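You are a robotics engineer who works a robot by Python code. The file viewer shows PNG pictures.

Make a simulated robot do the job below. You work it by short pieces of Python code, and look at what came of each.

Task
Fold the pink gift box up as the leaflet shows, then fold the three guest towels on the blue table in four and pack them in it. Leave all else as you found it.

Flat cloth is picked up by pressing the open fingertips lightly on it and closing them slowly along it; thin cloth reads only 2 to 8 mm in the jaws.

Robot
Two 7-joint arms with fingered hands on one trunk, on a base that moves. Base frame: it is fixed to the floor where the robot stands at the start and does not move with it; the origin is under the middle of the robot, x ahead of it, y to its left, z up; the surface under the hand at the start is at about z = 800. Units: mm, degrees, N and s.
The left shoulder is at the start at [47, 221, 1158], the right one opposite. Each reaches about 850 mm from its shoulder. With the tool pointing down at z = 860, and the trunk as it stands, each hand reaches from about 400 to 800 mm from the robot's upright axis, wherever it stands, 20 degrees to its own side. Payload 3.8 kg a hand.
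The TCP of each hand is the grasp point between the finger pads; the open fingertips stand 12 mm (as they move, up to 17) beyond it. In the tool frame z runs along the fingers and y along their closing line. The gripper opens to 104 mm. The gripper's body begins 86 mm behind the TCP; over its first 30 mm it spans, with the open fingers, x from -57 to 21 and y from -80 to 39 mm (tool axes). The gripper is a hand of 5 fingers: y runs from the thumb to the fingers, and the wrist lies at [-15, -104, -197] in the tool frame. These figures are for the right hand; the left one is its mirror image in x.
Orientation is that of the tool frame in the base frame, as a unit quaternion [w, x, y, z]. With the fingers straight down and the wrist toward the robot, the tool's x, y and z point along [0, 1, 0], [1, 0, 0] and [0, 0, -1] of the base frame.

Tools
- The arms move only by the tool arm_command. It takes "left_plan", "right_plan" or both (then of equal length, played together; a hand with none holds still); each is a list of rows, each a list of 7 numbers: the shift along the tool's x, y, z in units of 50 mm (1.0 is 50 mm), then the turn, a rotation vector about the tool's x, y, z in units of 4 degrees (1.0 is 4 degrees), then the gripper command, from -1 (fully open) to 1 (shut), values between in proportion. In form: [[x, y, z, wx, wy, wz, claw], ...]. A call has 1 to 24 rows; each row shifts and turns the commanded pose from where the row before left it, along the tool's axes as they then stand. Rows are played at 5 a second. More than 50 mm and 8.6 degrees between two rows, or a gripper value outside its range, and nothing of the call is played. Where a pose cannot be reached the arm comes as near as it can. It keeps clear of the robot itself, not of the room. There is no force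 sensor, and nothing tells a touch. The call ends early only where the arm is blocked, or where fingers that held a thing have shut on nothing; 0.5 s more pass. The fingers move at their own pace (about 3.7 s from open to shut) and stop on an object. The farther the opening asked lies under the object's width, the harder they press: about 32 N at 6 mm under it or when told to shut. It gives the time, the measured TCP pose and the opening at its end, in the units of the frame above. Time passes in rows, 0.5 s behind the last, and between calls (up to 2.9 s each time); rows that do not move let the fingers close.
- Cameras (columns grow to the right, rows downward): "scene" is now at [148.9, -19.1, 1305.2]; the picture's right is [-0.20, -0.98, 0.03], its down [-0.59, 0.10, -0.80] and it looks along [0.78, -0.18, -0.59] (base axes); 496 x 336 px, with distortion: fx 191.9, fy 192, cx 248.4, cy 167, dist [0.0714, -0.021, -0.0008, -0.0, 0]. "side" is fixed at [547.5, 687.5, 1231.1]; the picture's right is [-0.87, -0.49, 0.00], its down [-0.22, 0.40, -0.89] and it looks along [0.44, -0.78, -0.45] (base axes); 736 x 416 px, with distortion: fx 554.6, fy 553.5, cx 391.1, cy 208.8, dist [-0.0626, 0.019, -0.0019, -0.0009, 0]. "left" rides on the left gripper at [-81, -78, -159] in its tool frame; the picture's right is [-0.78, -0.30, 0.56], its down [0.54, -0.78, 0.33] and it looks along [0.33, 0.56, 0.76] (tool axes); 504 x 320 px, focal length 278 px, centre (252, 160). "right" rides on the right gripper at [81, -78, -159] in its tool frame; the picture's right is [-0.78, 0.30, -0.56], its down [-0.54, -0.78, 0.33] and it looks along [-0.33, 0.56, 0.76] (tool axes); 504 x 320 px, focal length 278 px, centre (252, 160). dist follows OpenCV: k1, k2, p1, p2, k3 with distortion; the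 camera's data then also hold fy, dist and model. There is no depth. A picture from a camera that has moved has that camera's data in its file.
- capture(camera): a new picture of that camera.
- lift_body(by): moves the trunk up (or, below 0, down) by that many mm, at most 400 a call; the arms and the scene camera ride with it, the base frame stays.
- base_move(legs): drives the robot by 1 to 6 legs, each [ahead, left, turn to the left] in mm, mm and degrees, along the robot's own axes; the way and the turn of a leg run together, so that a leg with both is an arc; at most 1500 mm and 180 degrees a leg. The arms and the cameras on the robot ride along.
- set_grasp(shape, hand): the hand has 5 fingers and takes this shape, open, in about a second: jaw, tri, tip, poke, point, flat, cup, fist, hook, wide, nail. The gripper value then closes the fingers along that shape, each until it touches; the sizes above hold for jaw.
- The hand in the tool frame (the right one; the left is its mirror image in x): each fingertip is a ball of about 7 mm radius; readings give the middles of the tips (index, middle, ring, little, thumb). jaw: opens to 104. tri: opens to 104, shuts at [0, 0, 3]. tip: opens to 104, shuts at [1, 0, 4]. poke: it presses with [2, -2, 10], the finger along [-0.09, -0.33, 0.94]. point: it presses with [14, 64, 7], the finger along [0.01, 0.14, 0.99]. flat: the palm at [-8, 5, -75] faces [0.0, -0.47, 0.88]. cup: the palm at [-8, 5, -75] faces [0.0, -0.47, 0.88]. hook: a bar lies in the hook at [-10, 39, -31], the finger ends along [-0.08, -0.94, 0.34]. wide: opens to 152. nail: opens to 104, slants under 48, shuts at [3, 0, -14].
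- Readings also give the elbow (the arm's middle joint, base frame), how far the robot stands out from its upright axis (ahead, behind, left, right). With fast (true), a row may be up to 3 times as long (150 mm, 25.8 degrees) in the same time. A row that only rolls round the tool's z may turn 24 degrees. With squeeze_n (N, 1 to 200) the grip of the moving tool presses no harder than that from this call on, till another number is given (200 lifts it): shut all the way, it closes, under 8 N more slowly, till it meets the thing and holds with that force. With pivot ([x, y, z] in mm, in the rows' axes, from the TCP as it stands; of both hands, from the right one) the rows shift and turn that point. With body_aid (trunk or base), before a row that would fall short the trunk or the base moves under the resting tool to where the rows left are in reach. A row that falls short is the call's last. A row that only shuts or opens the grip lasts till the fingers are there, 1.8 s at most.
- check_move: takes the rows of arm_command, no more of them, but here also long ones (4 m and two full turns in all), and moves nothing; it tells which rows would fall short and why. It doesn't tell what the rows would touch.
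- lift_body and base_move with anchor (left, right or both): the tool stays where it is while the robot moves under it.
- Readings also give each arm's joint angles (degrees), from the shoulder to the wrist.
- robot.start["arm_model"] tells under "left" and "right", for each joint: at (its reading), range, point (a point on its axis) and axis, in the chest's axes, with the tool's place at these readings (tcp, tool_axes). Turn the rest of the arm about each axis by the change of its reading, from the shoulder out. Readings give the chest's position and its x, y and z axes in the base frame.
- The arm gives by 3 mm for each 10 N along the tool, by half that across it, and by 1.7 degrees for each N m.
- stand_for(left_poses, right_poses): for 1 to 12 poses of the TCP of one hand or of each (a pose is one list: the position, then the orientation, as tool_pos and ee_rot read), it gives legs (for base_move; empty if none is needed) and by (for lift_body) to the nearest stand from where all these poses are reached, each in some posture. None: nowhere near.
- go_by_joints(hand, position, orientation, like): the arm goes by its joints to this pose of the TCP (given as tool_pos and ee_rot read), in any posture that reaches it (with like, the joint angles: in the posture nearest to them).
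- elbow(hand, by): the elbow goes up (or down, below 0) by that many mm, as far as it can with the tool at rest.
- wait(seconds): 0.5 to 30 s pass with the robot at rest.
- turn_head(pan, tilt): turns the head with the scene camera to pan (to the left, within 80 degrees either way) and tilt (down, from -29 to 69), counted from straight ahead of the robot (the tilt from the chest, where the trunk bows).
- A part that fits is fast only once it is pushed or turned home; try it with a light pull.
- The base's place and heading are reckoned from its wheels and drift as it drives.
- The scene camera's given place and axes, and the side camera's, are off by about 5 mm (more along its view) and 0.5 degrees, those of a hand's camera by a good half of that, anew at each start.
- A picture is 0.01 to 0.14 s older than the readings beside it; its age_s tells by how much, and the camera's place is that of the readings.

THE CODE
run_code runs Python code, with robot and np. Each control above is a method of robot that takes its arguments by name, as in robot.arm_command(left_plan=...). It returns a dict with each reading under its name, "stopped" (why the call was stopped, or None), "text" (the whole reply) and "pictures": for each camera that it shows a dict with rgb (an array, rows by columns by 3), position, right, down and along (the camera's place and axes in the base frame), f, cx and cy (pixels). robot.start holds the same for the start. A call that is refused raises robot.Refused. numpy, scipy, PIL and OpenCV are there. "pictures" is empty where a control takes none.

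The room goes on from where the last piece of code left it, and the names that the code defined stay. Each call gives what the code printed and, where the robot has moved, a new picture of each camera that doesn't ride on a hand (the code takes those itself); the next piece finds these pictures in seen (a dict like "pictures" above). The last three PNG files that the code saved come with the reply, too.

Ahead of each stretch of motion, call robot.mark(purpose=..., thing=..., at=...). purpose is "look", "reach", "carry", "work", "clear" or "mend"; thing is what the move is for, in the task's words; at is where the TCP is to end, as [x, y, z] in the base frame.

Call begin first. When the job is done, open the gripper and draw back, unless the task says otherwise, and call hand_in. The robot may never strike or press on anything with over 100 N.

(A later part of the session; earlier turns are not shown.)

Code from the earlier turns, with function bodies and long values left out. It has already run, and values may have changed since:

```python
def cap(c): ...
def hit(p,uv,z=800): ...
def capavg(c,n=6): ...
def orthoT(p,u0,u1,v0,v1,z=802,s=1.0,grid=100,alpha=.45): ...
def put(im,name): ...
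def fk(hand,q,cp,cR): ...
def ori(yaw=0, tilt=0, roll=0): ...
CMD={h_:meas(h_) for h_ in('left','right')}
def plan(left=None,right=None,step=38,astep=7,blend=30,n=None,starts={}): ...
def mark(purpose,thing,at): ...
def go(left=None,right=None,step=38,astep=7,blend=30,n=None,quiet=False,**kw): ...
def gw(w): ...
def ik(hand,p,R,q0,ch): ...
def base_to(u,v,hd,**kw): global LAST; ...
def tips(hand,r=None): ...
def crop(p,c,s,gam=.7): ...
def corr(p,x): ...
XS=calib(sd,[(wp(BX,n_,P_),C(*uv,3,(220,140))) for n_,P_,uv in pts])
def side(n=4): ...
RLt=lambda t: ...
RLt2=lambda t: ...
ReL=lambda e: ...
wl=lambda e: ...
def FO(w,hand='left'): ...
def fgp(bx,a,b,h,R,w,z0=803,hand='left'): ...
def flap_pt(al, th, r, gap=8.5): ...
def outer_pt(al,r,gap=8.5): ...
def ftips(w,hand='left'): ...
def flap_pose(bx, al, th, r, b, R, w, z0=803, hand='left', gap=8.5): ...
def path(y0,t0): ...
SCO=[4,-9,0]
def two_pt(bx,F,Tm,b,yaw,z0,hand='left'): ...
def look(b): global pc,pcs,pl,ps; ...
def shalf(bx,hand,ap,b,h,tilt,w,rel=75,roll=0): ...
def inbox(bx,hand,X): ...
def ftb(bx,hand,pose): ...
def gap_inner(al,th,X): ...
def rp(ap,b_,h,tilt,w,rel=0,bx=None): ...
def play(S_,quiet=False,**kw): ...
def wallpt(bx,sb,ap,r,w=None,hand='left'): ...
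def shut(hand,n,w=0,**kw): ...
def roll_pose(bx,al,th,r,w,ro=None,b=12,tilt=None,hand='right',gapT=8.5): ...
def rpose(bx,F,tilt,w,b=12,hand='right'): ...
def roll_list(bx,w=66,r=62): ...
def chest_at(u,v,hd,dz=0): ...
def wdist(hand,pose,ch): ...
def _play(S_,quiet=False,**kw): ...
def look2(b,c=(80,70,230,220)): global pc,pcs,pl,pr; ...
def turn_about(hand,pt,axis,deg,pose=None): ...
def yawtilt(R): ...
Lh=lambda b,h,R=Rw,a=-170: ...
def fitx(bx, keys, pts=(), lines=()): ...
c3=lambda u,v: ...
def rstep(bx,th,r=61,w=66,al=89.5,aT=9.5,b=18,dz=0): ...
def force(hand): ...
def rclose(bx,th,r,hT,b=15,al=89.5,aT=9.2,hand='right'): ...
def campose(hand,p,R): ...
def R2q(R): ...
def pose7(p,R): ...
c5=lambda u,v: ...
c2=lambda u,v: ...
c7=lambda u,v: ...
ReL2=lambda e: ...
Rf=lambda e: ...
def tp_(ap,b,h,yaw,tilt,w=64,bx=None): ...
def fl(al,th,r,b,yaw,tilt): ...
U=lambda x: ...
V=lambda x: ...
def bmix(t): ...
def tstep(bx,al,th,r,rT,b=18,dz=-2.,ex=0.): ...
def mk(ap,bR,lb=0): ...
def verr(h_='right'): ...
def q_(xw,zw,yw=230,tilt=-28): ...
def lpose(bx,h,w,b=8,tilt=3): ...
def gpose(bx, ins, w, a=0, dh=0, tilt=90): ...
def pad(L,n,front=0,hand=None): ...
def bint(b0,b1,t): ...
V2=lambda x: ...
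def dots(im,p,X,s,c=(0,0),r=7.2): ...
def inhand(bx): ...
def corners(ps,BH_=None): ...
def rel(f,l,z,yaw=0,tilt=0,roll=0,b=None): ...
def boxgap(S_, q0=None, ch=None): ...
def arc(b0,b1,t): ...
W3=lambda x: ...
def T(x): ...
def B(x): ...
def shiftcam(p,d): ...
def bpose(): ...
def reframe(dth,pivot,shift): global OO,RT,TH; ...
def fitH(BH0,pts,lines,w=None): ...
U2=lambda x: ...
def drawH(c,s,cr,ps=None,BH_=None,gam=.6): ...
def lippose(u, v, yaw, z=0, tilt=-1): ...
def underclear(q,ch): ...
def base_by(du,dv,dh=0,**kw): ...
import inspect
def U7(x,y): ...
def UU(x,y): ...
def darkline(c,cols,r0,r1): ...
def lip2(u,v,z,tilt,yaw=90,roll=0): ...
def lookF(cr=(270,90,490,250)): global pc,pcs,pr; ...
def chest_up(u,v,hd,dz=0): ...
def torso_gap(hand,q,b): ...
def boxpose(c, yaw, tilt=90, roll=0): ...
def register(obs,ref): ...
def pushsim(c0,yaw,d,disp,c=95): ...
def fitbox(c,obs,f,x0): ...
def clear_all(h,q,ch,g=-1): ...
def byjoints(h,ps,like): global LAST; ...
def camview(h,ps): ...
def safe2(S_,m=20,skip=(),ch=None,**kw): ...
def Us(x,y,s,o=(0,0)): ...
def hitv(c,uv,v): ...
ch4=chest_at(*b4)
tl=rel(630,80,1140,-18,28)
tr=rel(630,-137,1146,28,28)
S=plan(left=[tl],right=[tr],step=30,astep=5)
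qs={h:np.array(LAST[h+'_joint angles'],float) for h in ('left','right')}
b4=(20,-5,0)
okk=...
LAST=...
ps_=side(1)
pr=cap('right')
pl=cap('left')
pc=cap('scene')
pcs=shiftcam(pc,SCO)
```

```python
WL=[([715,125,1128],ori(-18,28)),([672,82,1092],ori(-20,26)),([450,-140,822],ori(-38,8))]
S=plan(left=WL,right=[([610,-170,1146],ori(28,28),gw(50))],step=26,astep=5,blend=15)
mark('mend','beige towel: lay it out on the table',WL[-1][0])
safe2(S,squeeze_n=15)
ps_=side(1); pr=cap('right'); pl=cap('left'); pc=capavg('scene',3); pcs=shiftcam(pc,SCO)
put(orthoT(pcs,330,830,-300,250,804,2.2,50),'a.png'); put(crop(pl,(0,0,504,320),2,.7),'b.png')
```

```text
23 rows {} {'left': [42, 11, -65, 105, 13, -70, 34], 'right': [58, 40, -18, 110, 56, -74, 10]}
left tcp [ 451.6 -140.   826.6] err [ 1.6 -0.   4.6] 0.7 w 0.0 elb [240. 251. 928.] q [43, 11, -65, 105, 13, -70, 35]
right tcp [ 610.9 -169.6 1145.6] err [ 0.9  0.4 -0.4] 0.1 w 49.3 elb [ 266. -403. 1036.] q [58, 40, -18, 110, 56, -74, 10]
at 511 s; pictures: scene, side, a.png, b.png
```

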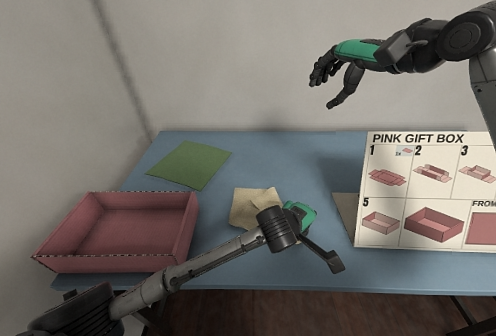

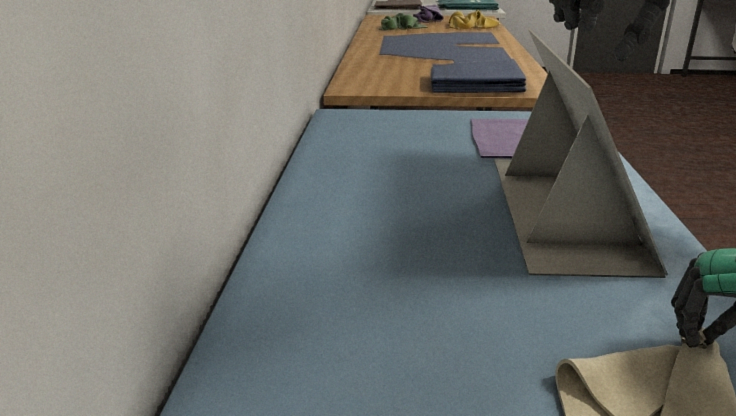

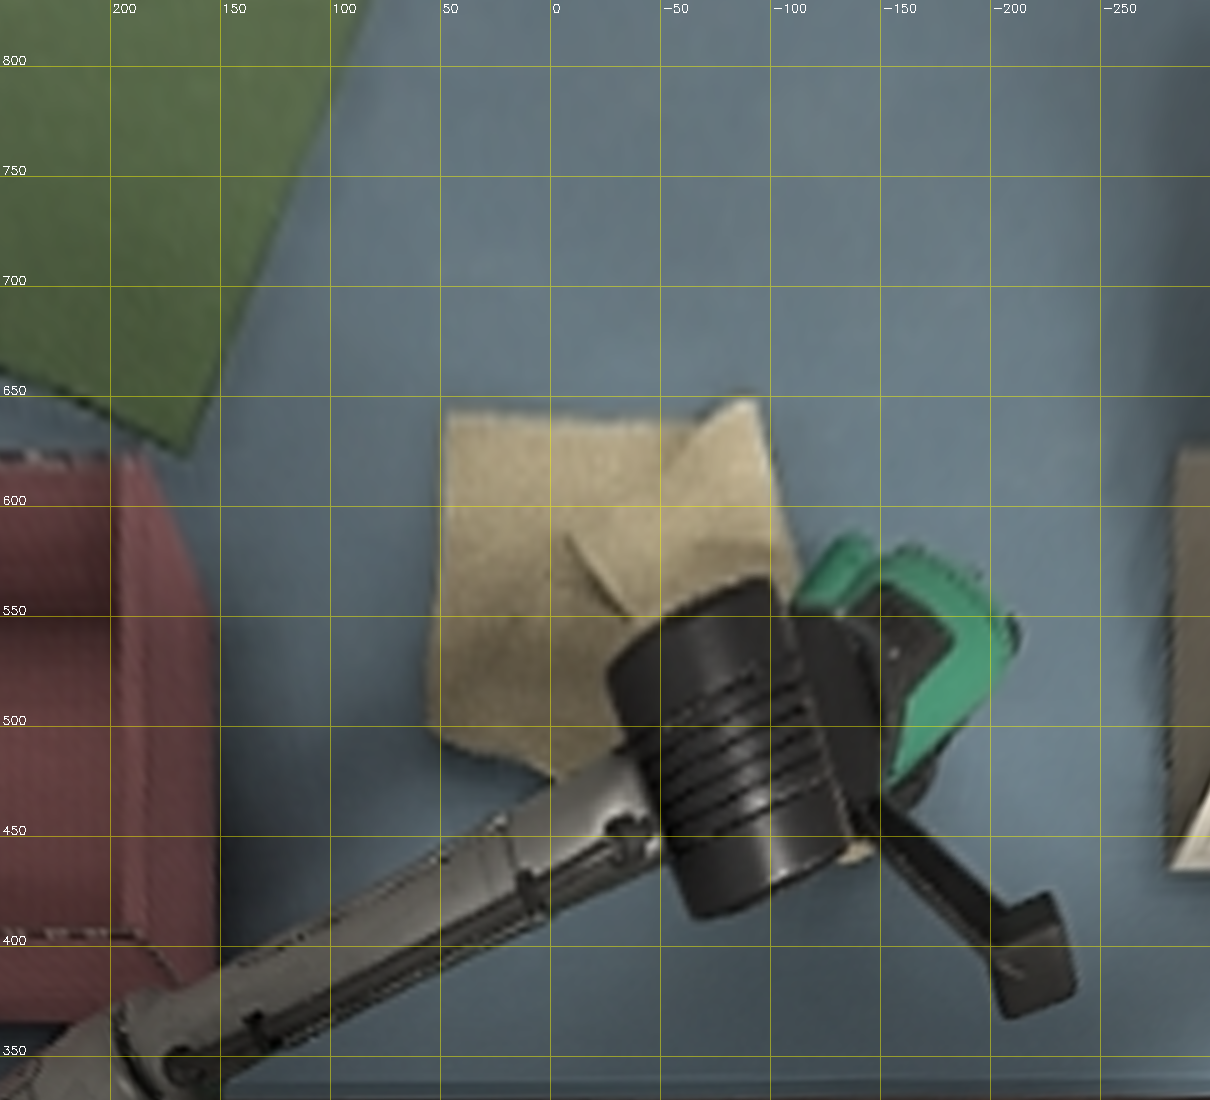

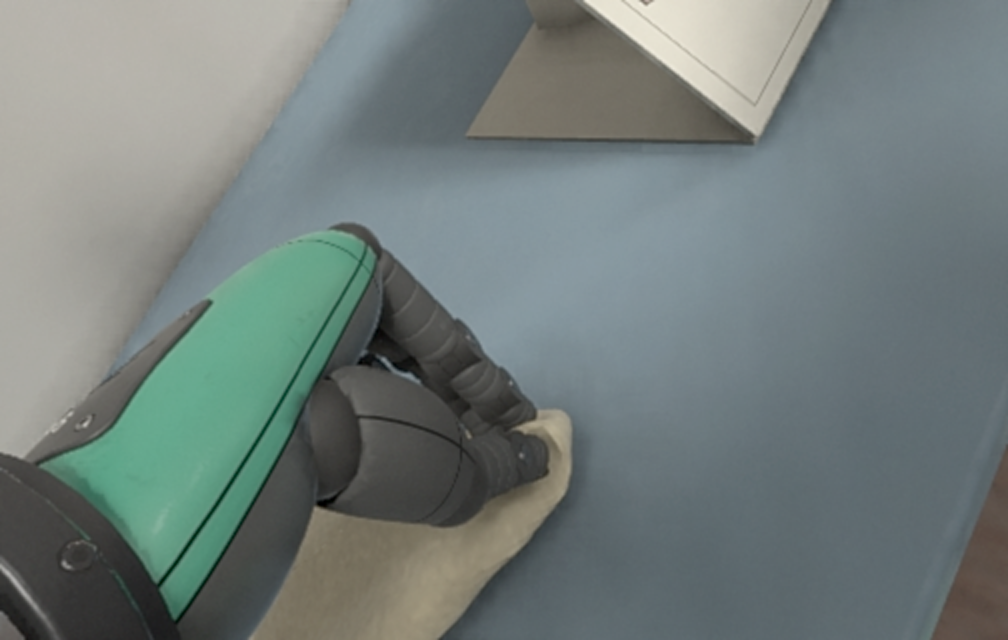

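```python
p,R=CMD['left'][:2]
mark('clear','beige towel',[500,130,990])
play({'left':[(p+[0,0,6],R,gw(40))]*1+[(p+[0,0,8],R,gw(40))]*3},quiet=True)
safe2(plan(left=[(p+[0,0,60],R),([470,20,950],ori(-30,5)),([500,130,990],ori(-20,0),gw(50))],step=36))
ps_=side(2); pr=capavg('right',2); pl=capavg('left',3); pc=capavg('scene',6); pcs=shiftcam(pc,SCO)
put(orthoT(pcs,380,700,-200,120,804,3.5,50,.25),'a.png'); put(crop(pl,(0,0,504,320),2.5,.7),'b.png'); put(crop(ps_,(500,300,736,416),5),'c.png')
```

```text
11 rows {} {'left': [49, 38, -30, 123, 46, -96, 29]}
left tcp [500.2 130.  990. ] err [0.2 0.  0. ] 0.4 w 49.5 elb [239. 387. 995.] q [49, 37, -30, 123, 46, -97, 28]
right tcp [ 611.3 -169.8 1145.4] err [ 1.3  0.2 -0.6] 0.2 w 49.3 elb [ 266. -403. 1036.] q [58, 40, -18, 110, 56, -74, 10]
at 515 s; pictures: scene, side, a.png, b.png, c.png
```

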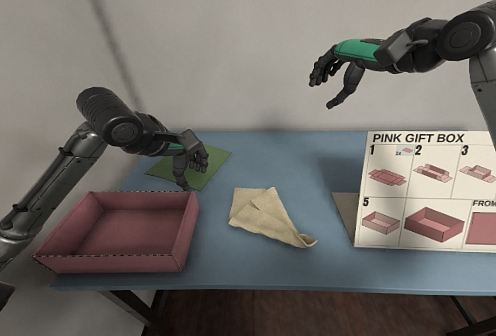

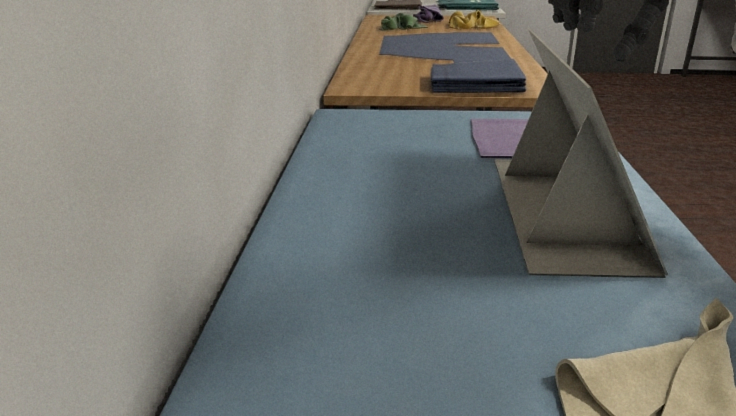

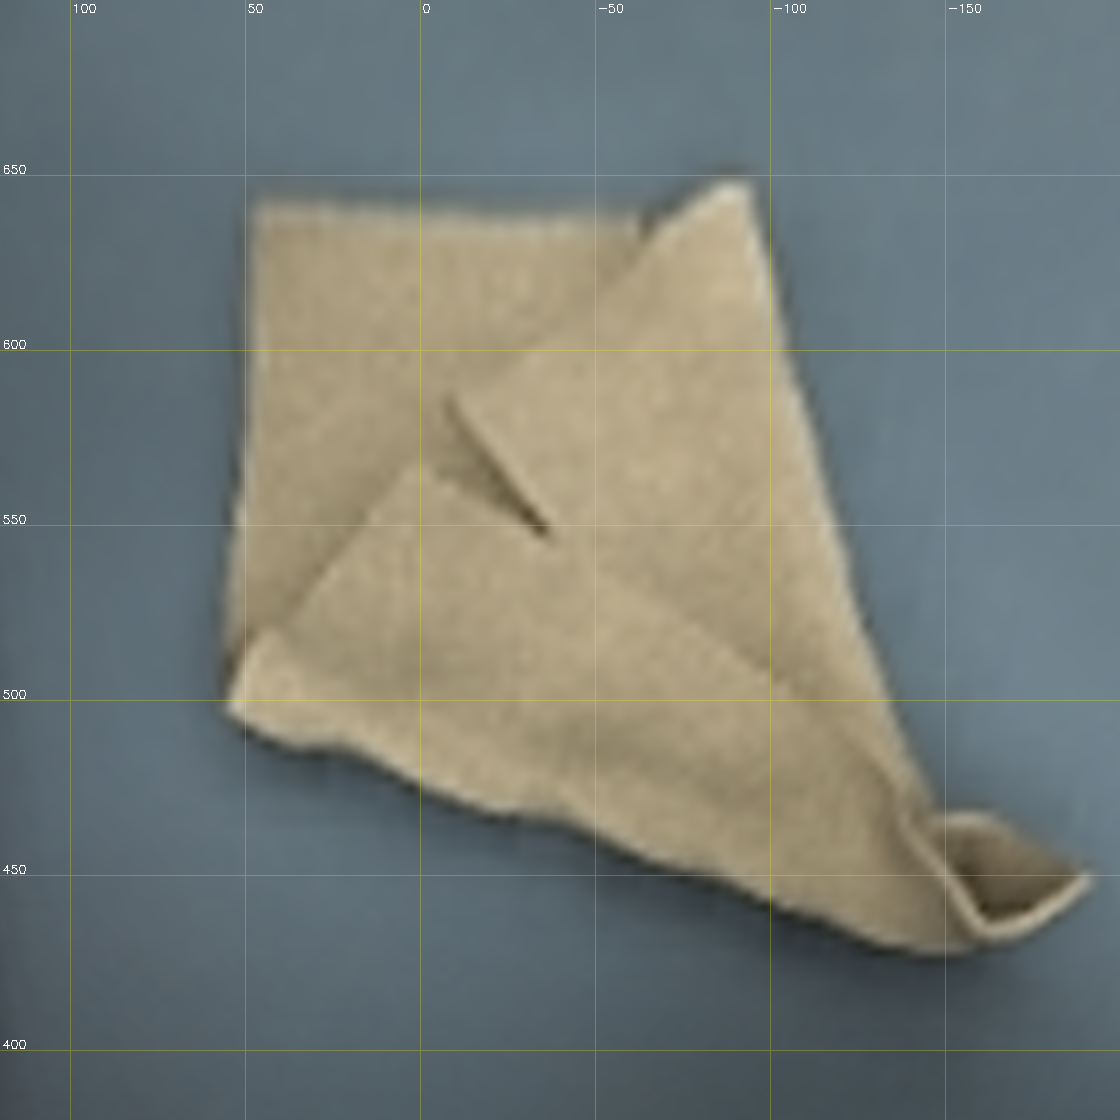

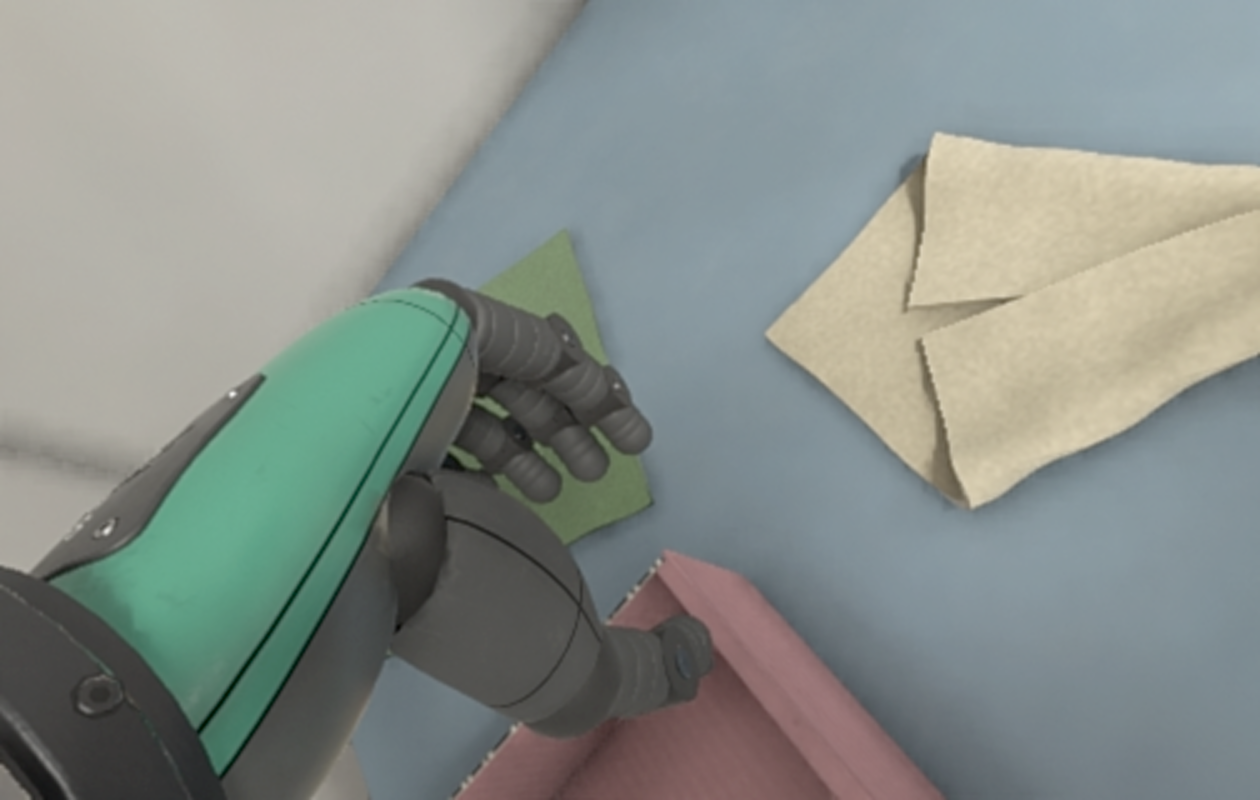

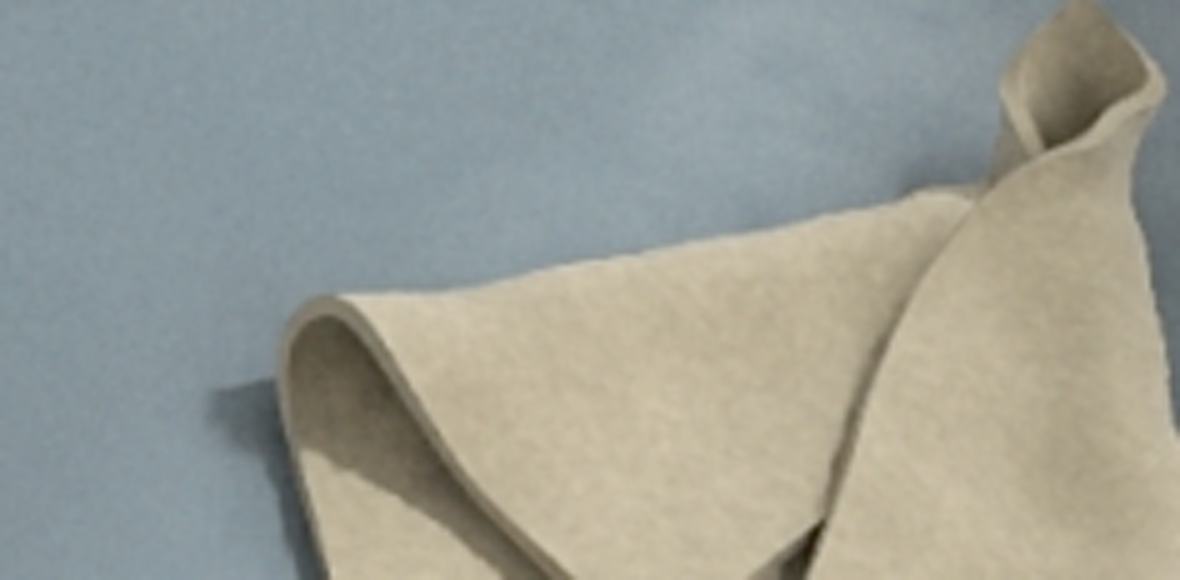

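```python
cL=[T(hit(pl,Us(*a,2.5),z)).round(1) for a,z in (((767,333),807),((906,310),812),((919,340),812))]; print(cL)
gR=(np.array([587,-42,818.]),ori(35,-4),gw(40)); hR=(gR[0]+[0,0,35],gR[1],gR[2])
mark('reach','beige towel',gR[0])
safe2(plan(right=[([592,-70,960],ori(35,5)),hR],step=38))
pr=capavg('right',3); print(tips('right'))
put(crop(pr,(0,0,504,320),3,.7),'a.png'); put(orthoT(pr,520,680,-120,70,808,5,20,.2),'b.png')
```

```text
[array([636.3,  51.9, 807. ]), array([575.6,   1.2, 812. ]), array([559.3,  10.7, 812. ])]
10 rows {} {'right': [53, 23, -46, 91, 42, -75, 10]}
left tcp [500.2 129.8 989.6] err [ 0.2 -0.2 -0.4] 0.3 w 49.5 elb [239. 386. 995.] q [49, 37, -30, 123, 46, -97, 28]
right tcp [587.2 -41.1 851.8] err [ 0.2  0.9 -1.2] 0.3 w 40.0 elb [ 279. -314.  977.] q [52, 23, -46, 90, 42, -75, 9]
[[605.6 -21.  846.4]
 [615.2 -34.6 846.1]
 [625.5 -48.3 848.9]
 [636.6 -58.4 861.6]
 [565.  -56.4 851. ]]
at 517 s; pictures: scene, side, a.png, b.png
```

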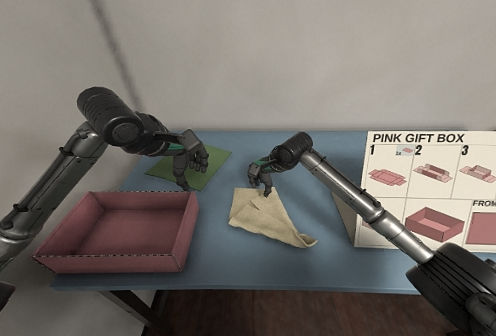

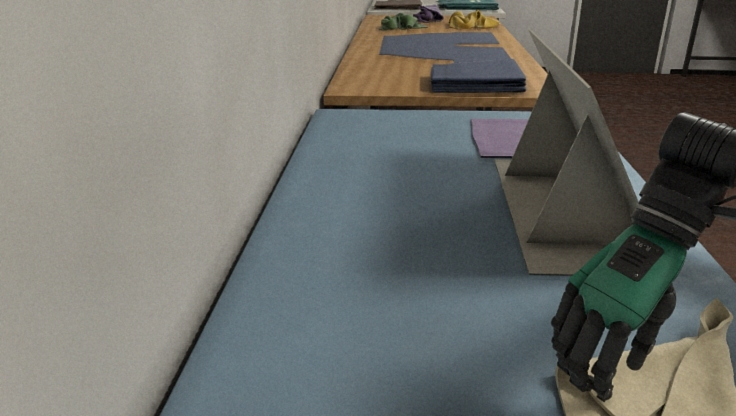

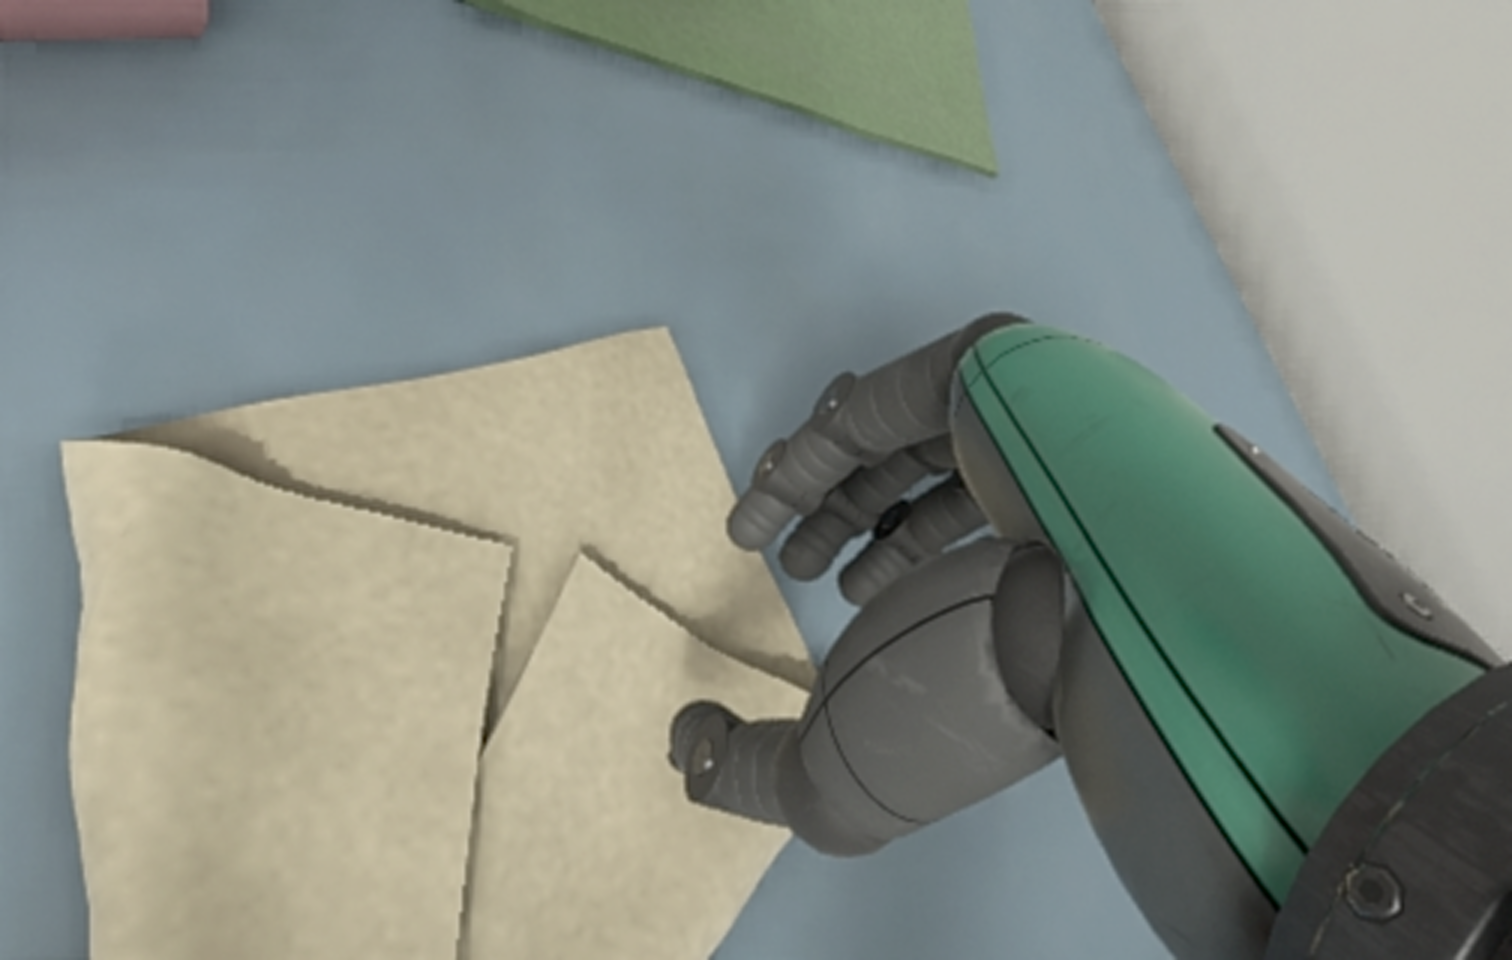

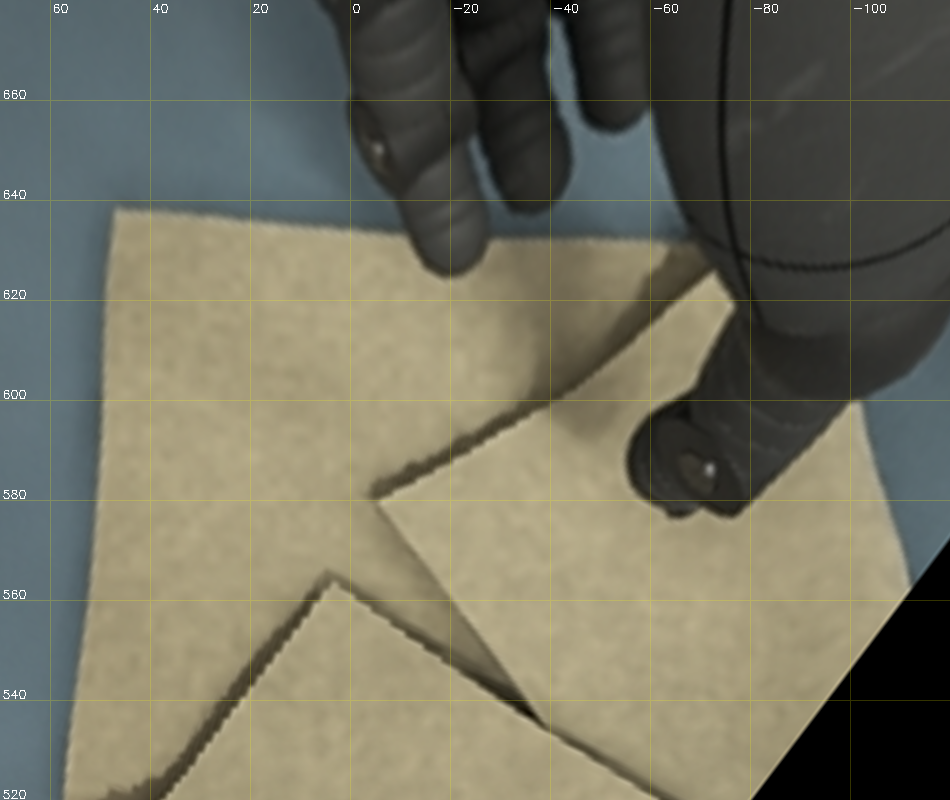

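```python
gR=(np.array([572,-37,818.]),ori(28,-4),gw(40))
go(right=[(gR[0]+[2,0,12],gR[1]),gR],step=13); print(tips('right')); prA=cap('right')
play({'right':[(gR[0],gR[1],1.)]*2},squeeze_n=20); print(LAST['right_fingertips']); prB=cap('right')
mark('mend','beige towel: open its wing',gR[0]+[5,-20,40])
_play(plan(right=[(gR[0]+[0,-3,15],),(gR[0]+[5,-20,42],)],step=13),squeeze_n=20); print(LAST['right_fingertips'])
pr=cap('right'); ps_=side(2)
put(np.hstack([crop(c,(130,120,330,320),3,.7) for c in (prA,prB,pr)]),'a.png'); put(crop(ps_,(500,270,736,416),5),'b.png')
```

```text
left tcp [500.2 129.6 989.6] err [ 0.2 -0.4 -0.4] 0.3 w 49.5 elb [239. 386. 995.] q [49, 37, -30, 123, 46, -97, 28]
right tcp [572.4 -36.5 817.5] err [ 0.4  0.5 -0.5] 0.5 w 40.6 elb [ 264. -314.  959.] q [48, 23, -47, 93, 34, -73, 18]
[[593.1 -18.7 812.1]
 [601.7 -33.2 811.7]
 [609.6 -48.2 814.6]
 [619.4 -59.5 827.3]
 [548.6 -49.1 816.7]]
left tcp [499.5 129.7 990.1] err [-0.5 -0.3  0.1] 0.3 w 49.5 elb [239. 386. 995.] q [49, 37, -30, 123, 46, -97, 28]
right tcp [571.8 -36.5 820.8] err [-0.2  0.5  2.8] 0.5 w 0.0 elb [ 264. -313.  960.] q [48, 23, -47, 93, 34, -74, 18]
[[7.0, 0.8, 4.2], [-10.3, 3.7, 3.3], [-26.6, -0.2, -0.1], [-43.2, 1.9, -11.7], [-1.1, -14.4, 4.3]]
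left tcp [500.1 129.7 990. ] err [ 0.1 -0.3  0. ] 0.3 w 49.5 elb [239. 386. 995.] q [49, 37, -30, 123, 46, -97, 28]
right tcp [577.2 -57.  859.8] err [ 0.2  0.  -0.2] 0.4 w 0.0 elb [ 271. -326.  972.] q [50, 25, -44, 96, 38, -78, 17]
[[8.3, 1.1, 3.3], [-11.1, -0.3, 2.1], [-26.6, -0.2, -0.1], [-43.2, 1.9, -11.7], [-1.8, -6.5, 1.8]]
at 523 s; pictures: scene, side, a.png, b.png
```

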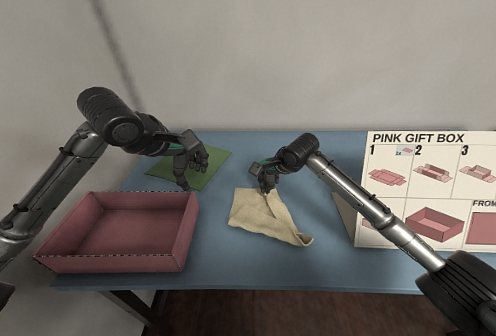

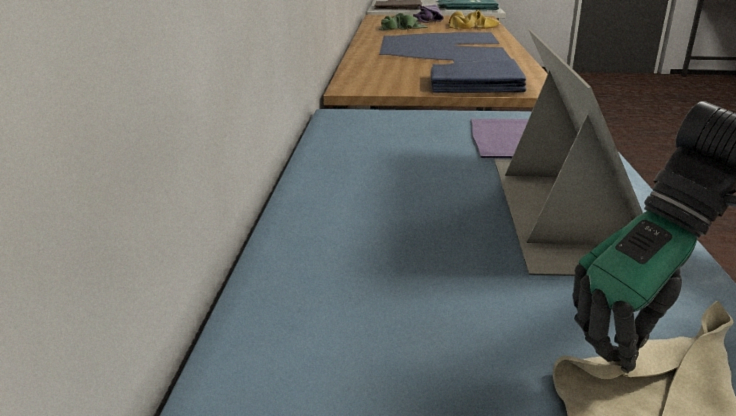

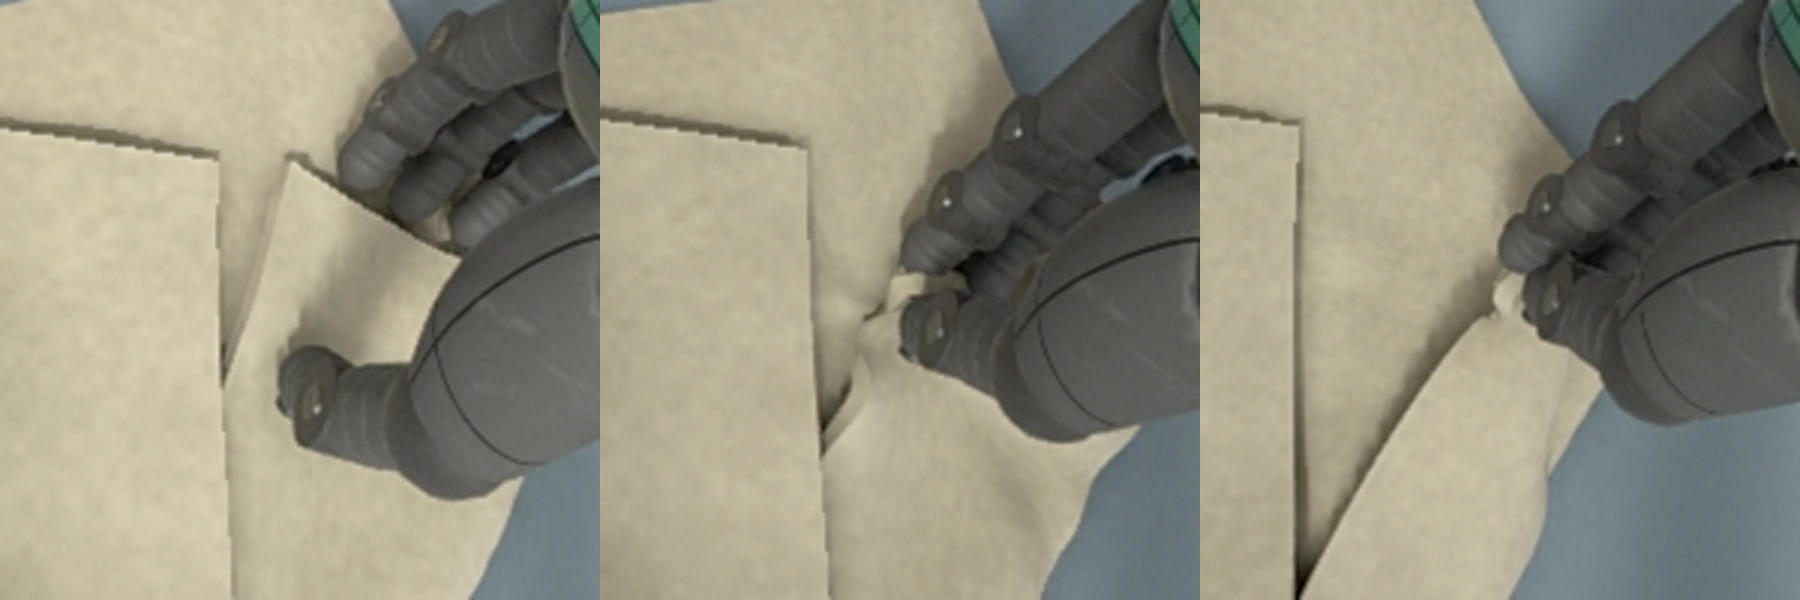

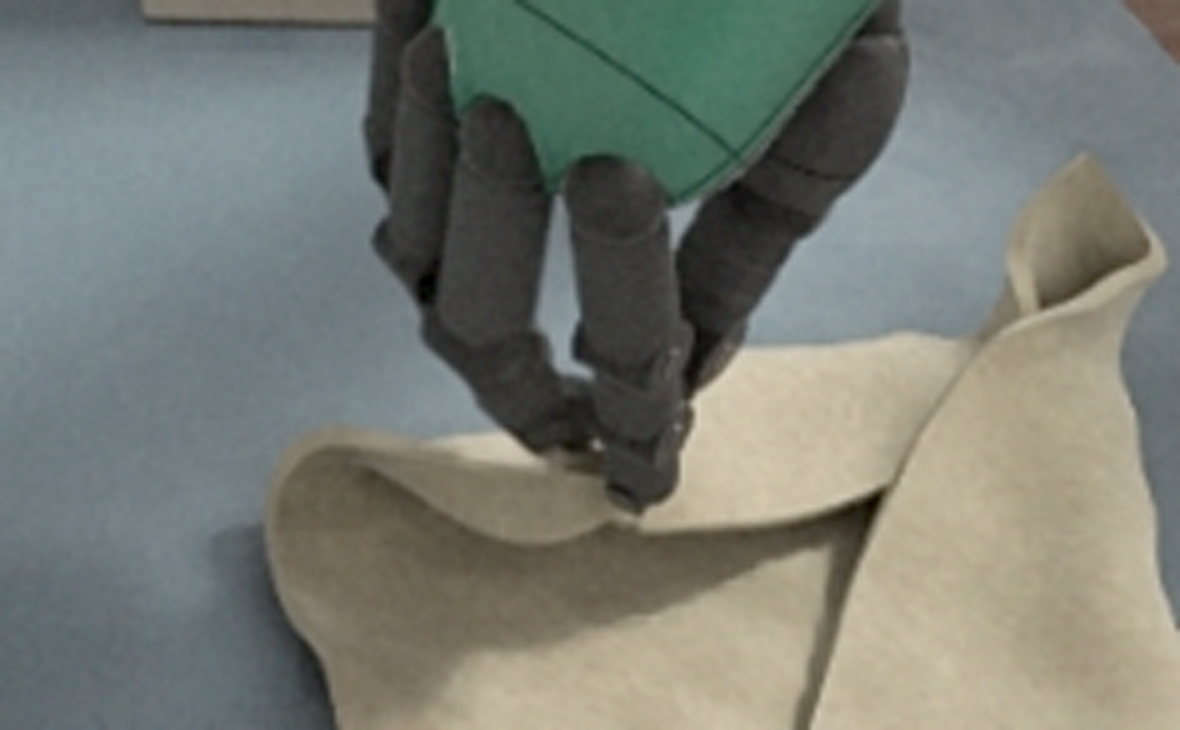

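```python
gL=(np.array([604,28,817.5]),ori(-20,0),gw(44))
WL=[([585,50,900],ori(-20,0),gw(44)),(gL[0]+[0,0,22],gL[1],gL[2])]
WR=[([590,-100,885],ori(26,0)),([598,-148,868],ori(24,3))]
mark('reach','beige towel',gL[0])
safe2(plan(left=WL,right=WR,step=30),squeeze_n=20)
pl=capavg('left',2); pr=cap('right'); pc=capavg('scene',3); pcs=shiftcam(pc,SCO); print(tips('left'),LAST['right_fingertips'])
put(orthoT(pl,540,680,-80,90,807,5,20,.2),'a.png'); put(crop(pr,(0,0,504,320),2,.7),'b.png'); put(crop(pc,(190,140,340,270),7),'c.png')
```

```text
9 rows {'right stand': 56, 'arms': 38} {'left': [51, 18, -47, 88, 27, -73, 25], 'right': [43, 37, -36, 101, 42, -69, 14]}
left tcp [603.9  28.7 839.1] err [-0.1  0.7 -0.4] 0.2 w 44.7 elb [270. 290. 964.] q [50, 18, -47, 88, 27, -73, 25]
right tcp [ 599.  -147.4  867.6] err [ 1.   0.6 -0.4] 0.1 w 0.0 elb [ 235. -385.  978.] q [44, 37, -36, 100, 42, -69, 14]
[[629.2  14.  835.2]
 [634.8  28.8 835.3]
 [641.1  45.3 839.4]
 [648.9  57.2 851.2]
 [576.   39.1 836.2]] [[8.3, 1.1, 3.3], [-8.3, 0.0, 3.9], [-26.6, -0.2, -0.1], [-43.2, 1.9, -11.7], [-1.8, -6.5, 1.8]]
at 525 s; pictures: scene, side, a.png, b.png, c.png
```

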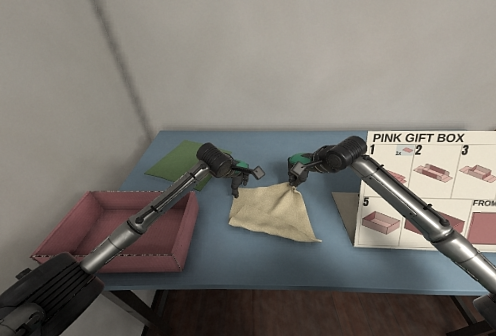

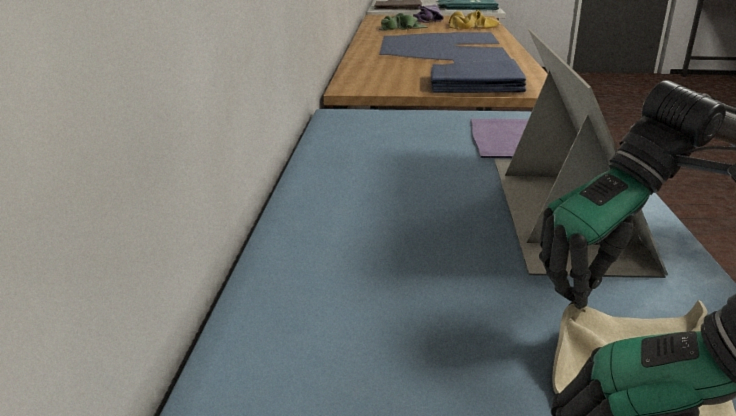

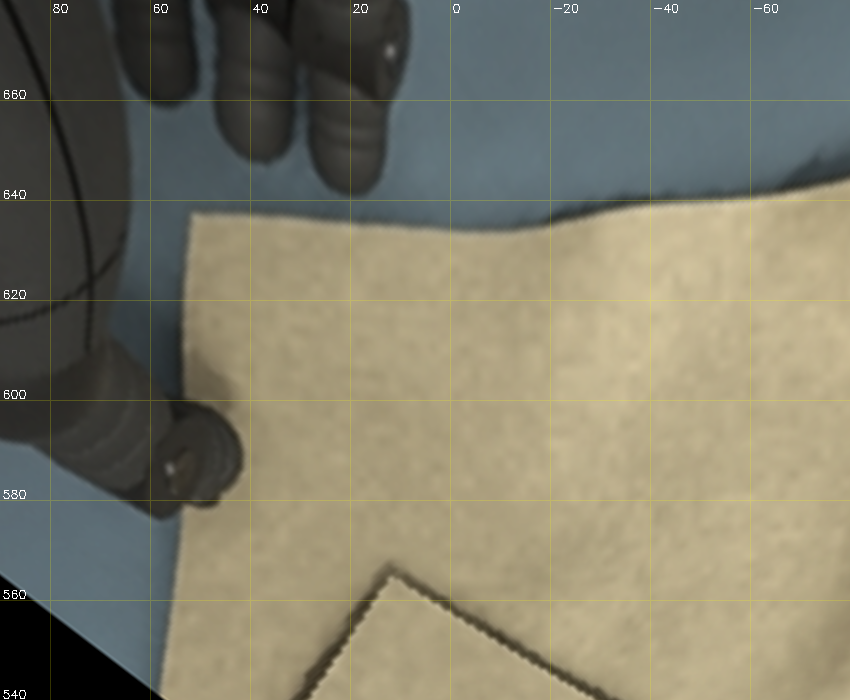

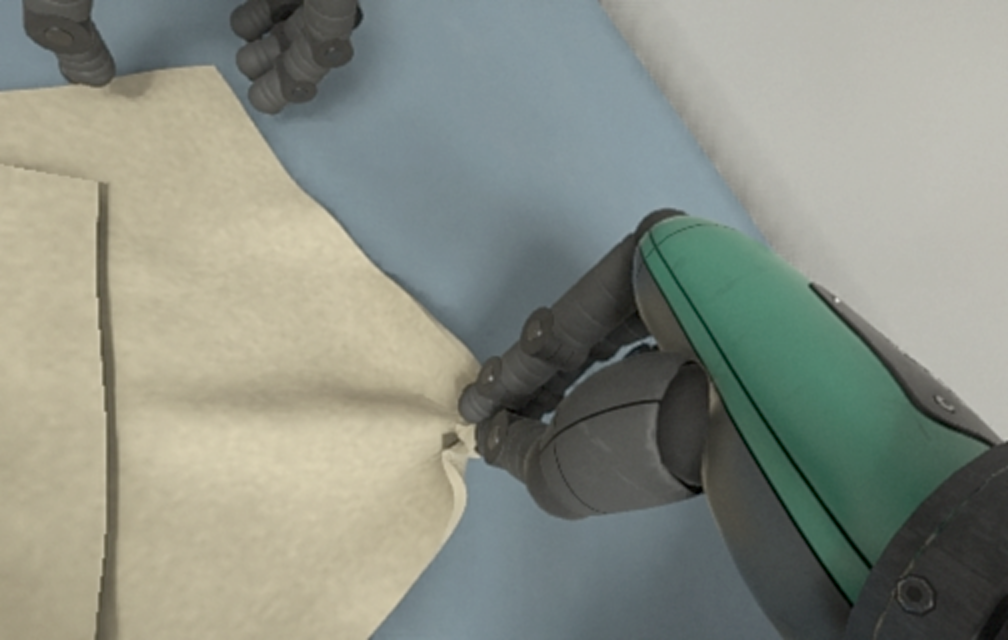

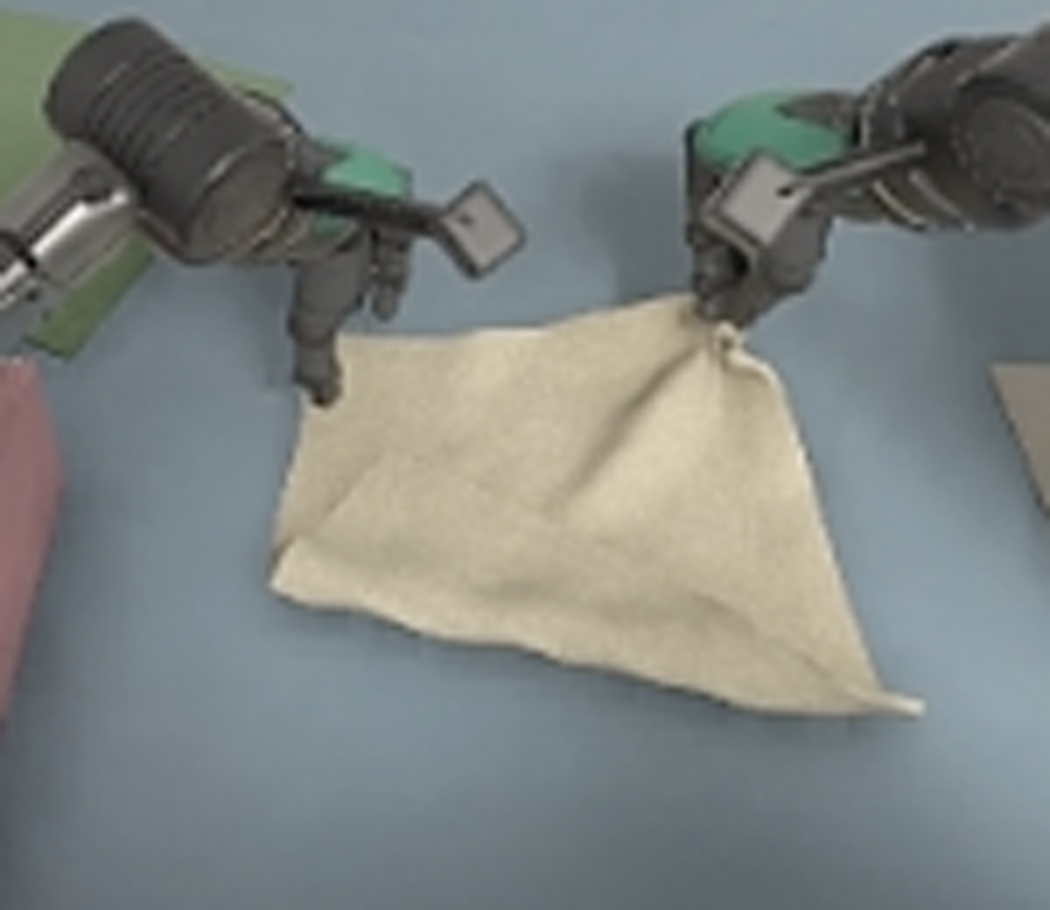

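```python
gL=(np.array([600,26,817.5]),ori(-18,0),gw(44))
go(left=[gL],step=12); print(tips('left')); plA=cap('left')
play({'left':[(gL[0],gL[1],1.)]*2},squeeze_n=12); print(LAST['left_fingertips']); plB=cap('left')
mark('mend','beige towel: lift it by two corners',gL[0]+[0,0,40])
_play(plan(left=[(gL[0]+[0,0,45],)],step=15)); print(LAST['left_fingertips'])
pl=cap('left')
put(np.hstack([crop(c,(180,120,380,320),3,.7) for c in (plA,plB,pl)]),'a.png')
```

```text
left tcp [600.2  26.3 818.6] err [0.2 0.3 1.1] 0.1 w 44.9 elb [263. 288. 956.] q [48, 17, -48, 88, 24, -71, 28]
right tcp [ 598.8 -147.2  867.9] err [ 0.8  0.8 -0.1] 0.1 w 0.0 elb [ 235. -385.  978.] q [44, 37, -36, 100, 42, -69, 14]
[[626.   12.3 814.7]
 [631.   27.3 814.7]
 [636.9  44.  818.8]
 [644.3  56.2 830.6]
 [572.   35.8 815.7]]
left tcp [599.6  26.  819.3] err [-0.4  0.   1.8] 0.1 w 0.0 elb [263. 288. 956.] q [49, 17, -48, 88, 25, -72, 28]
right tcp [ 598.6 -147.4  867.9] err [ 0.6  0.6 -0.1] 0.1 w 0.0 elb [ 235. -385.  978.] q [44, 37, -36, 100, 42, -69, 14]
[[-7.0, 5.9, 5.1], [11.4, 4.9, 3.6], [28.5, 0.2, -0.5], [43.1, 1.4, -12.4], [0.4, -10.3, 3.8]]
left tcp [600.5  26.5 861.8] err [ 0.5  0.5 -0.7] 0.2 w 0.0 elb [275. 290. 970.] q [52, 18, -47, 91, 27, -77, 28]
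right tcp [ 599.  -147.4  867.5] err [ 1.   0.6 -0.5] 0.1 w 0.0 elb [ 235. -385.  978.] q [44, 37, -36, 100, 42, -69, 14]
[[-7.0, 5.9, 5.1], [10.7, 4.6, 4.3], [28.5, 0.2, -0.5], [43.1, 1.4, -12.4], [0.4, -10.3, 3.8]]
at 530 s; pictures: scene, side, a.png
```

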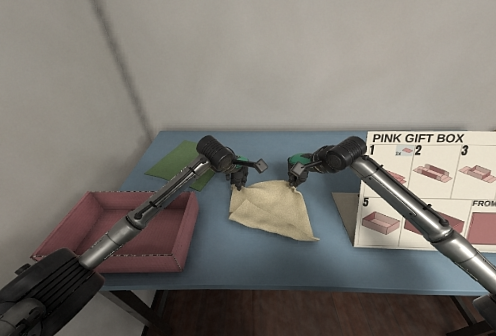

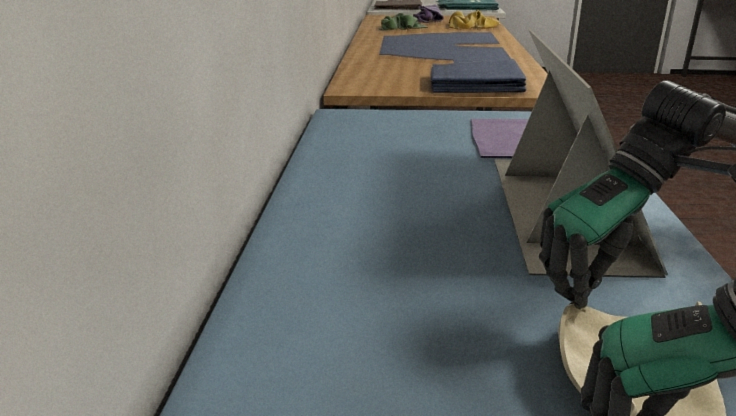

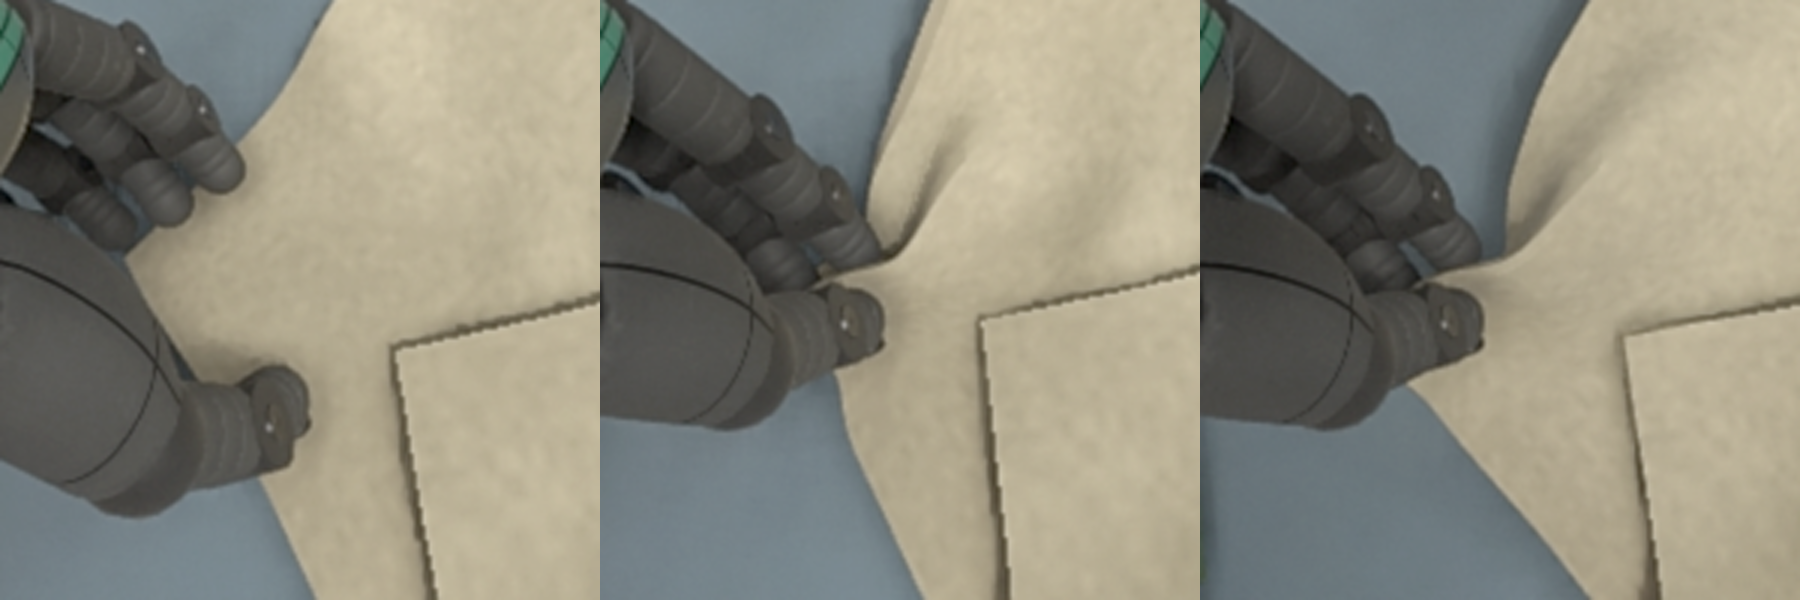

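```python
WL=[([610,45,950],ori(-18,8)),([680,62,1065],ori(-18,22))]
WR=[([610,-143,950],ori(22,8)),([680,-132,1068],ori(20,22))]
mark('mend','beige towel: lift it by two corners',WL[-1][0])
safe2(plan(left=WL,right=WR,step=30,astep=5))
print(LAST['left_fingertips'],LAST['right_fingertips'])
pc=cap('scene'); pcs=shiftcam(pc,SCO); ps_=side(1)
put(crop(pc,(170,60,350,240),6),'a.png'); put(crop(ps_,(400,0,736,416),2.5),'b.png')
```

```text
9 rows {'right stand': 59, 'arms': 41} {'left': [65, 20, -37, 93, 30, -72, 22], 'right': [62, 31, -31, 96, 40, -70, 16]}
left tcp [ 680.8   61.9 1064.4] err [ 0.8 -0.1 -0.6] 0.2 w 0.0 elb [ 311.  306. 1029.] q [65, 20, -37, 92, 30, -72, 22]
right tcp [ 681.1 -132.1 1068.1] err [ 1.1 -0.1  0.1] 0.2 w 0.0 elb [ 296. -354. 1028.] q [62, 30, -31, 96, 40, -70, 16]
[[-7.0, 5.9, 5.1], [10.7, 4.6, 4.3], [28.5, 0.2, -0.5], [43.1, 1.4, -12.4], [-0.4, -9.5, 4.7]] [[6.6, -0.1, 2.3], [-9.1, 0.6, 4.6], [-26.6, -0.2, -0.1], [-43.2, 1.9, -11.7], [-1.6, -4.9, 2.0]]
at 533 s; pictures: scene, side, a.png, b.png
```

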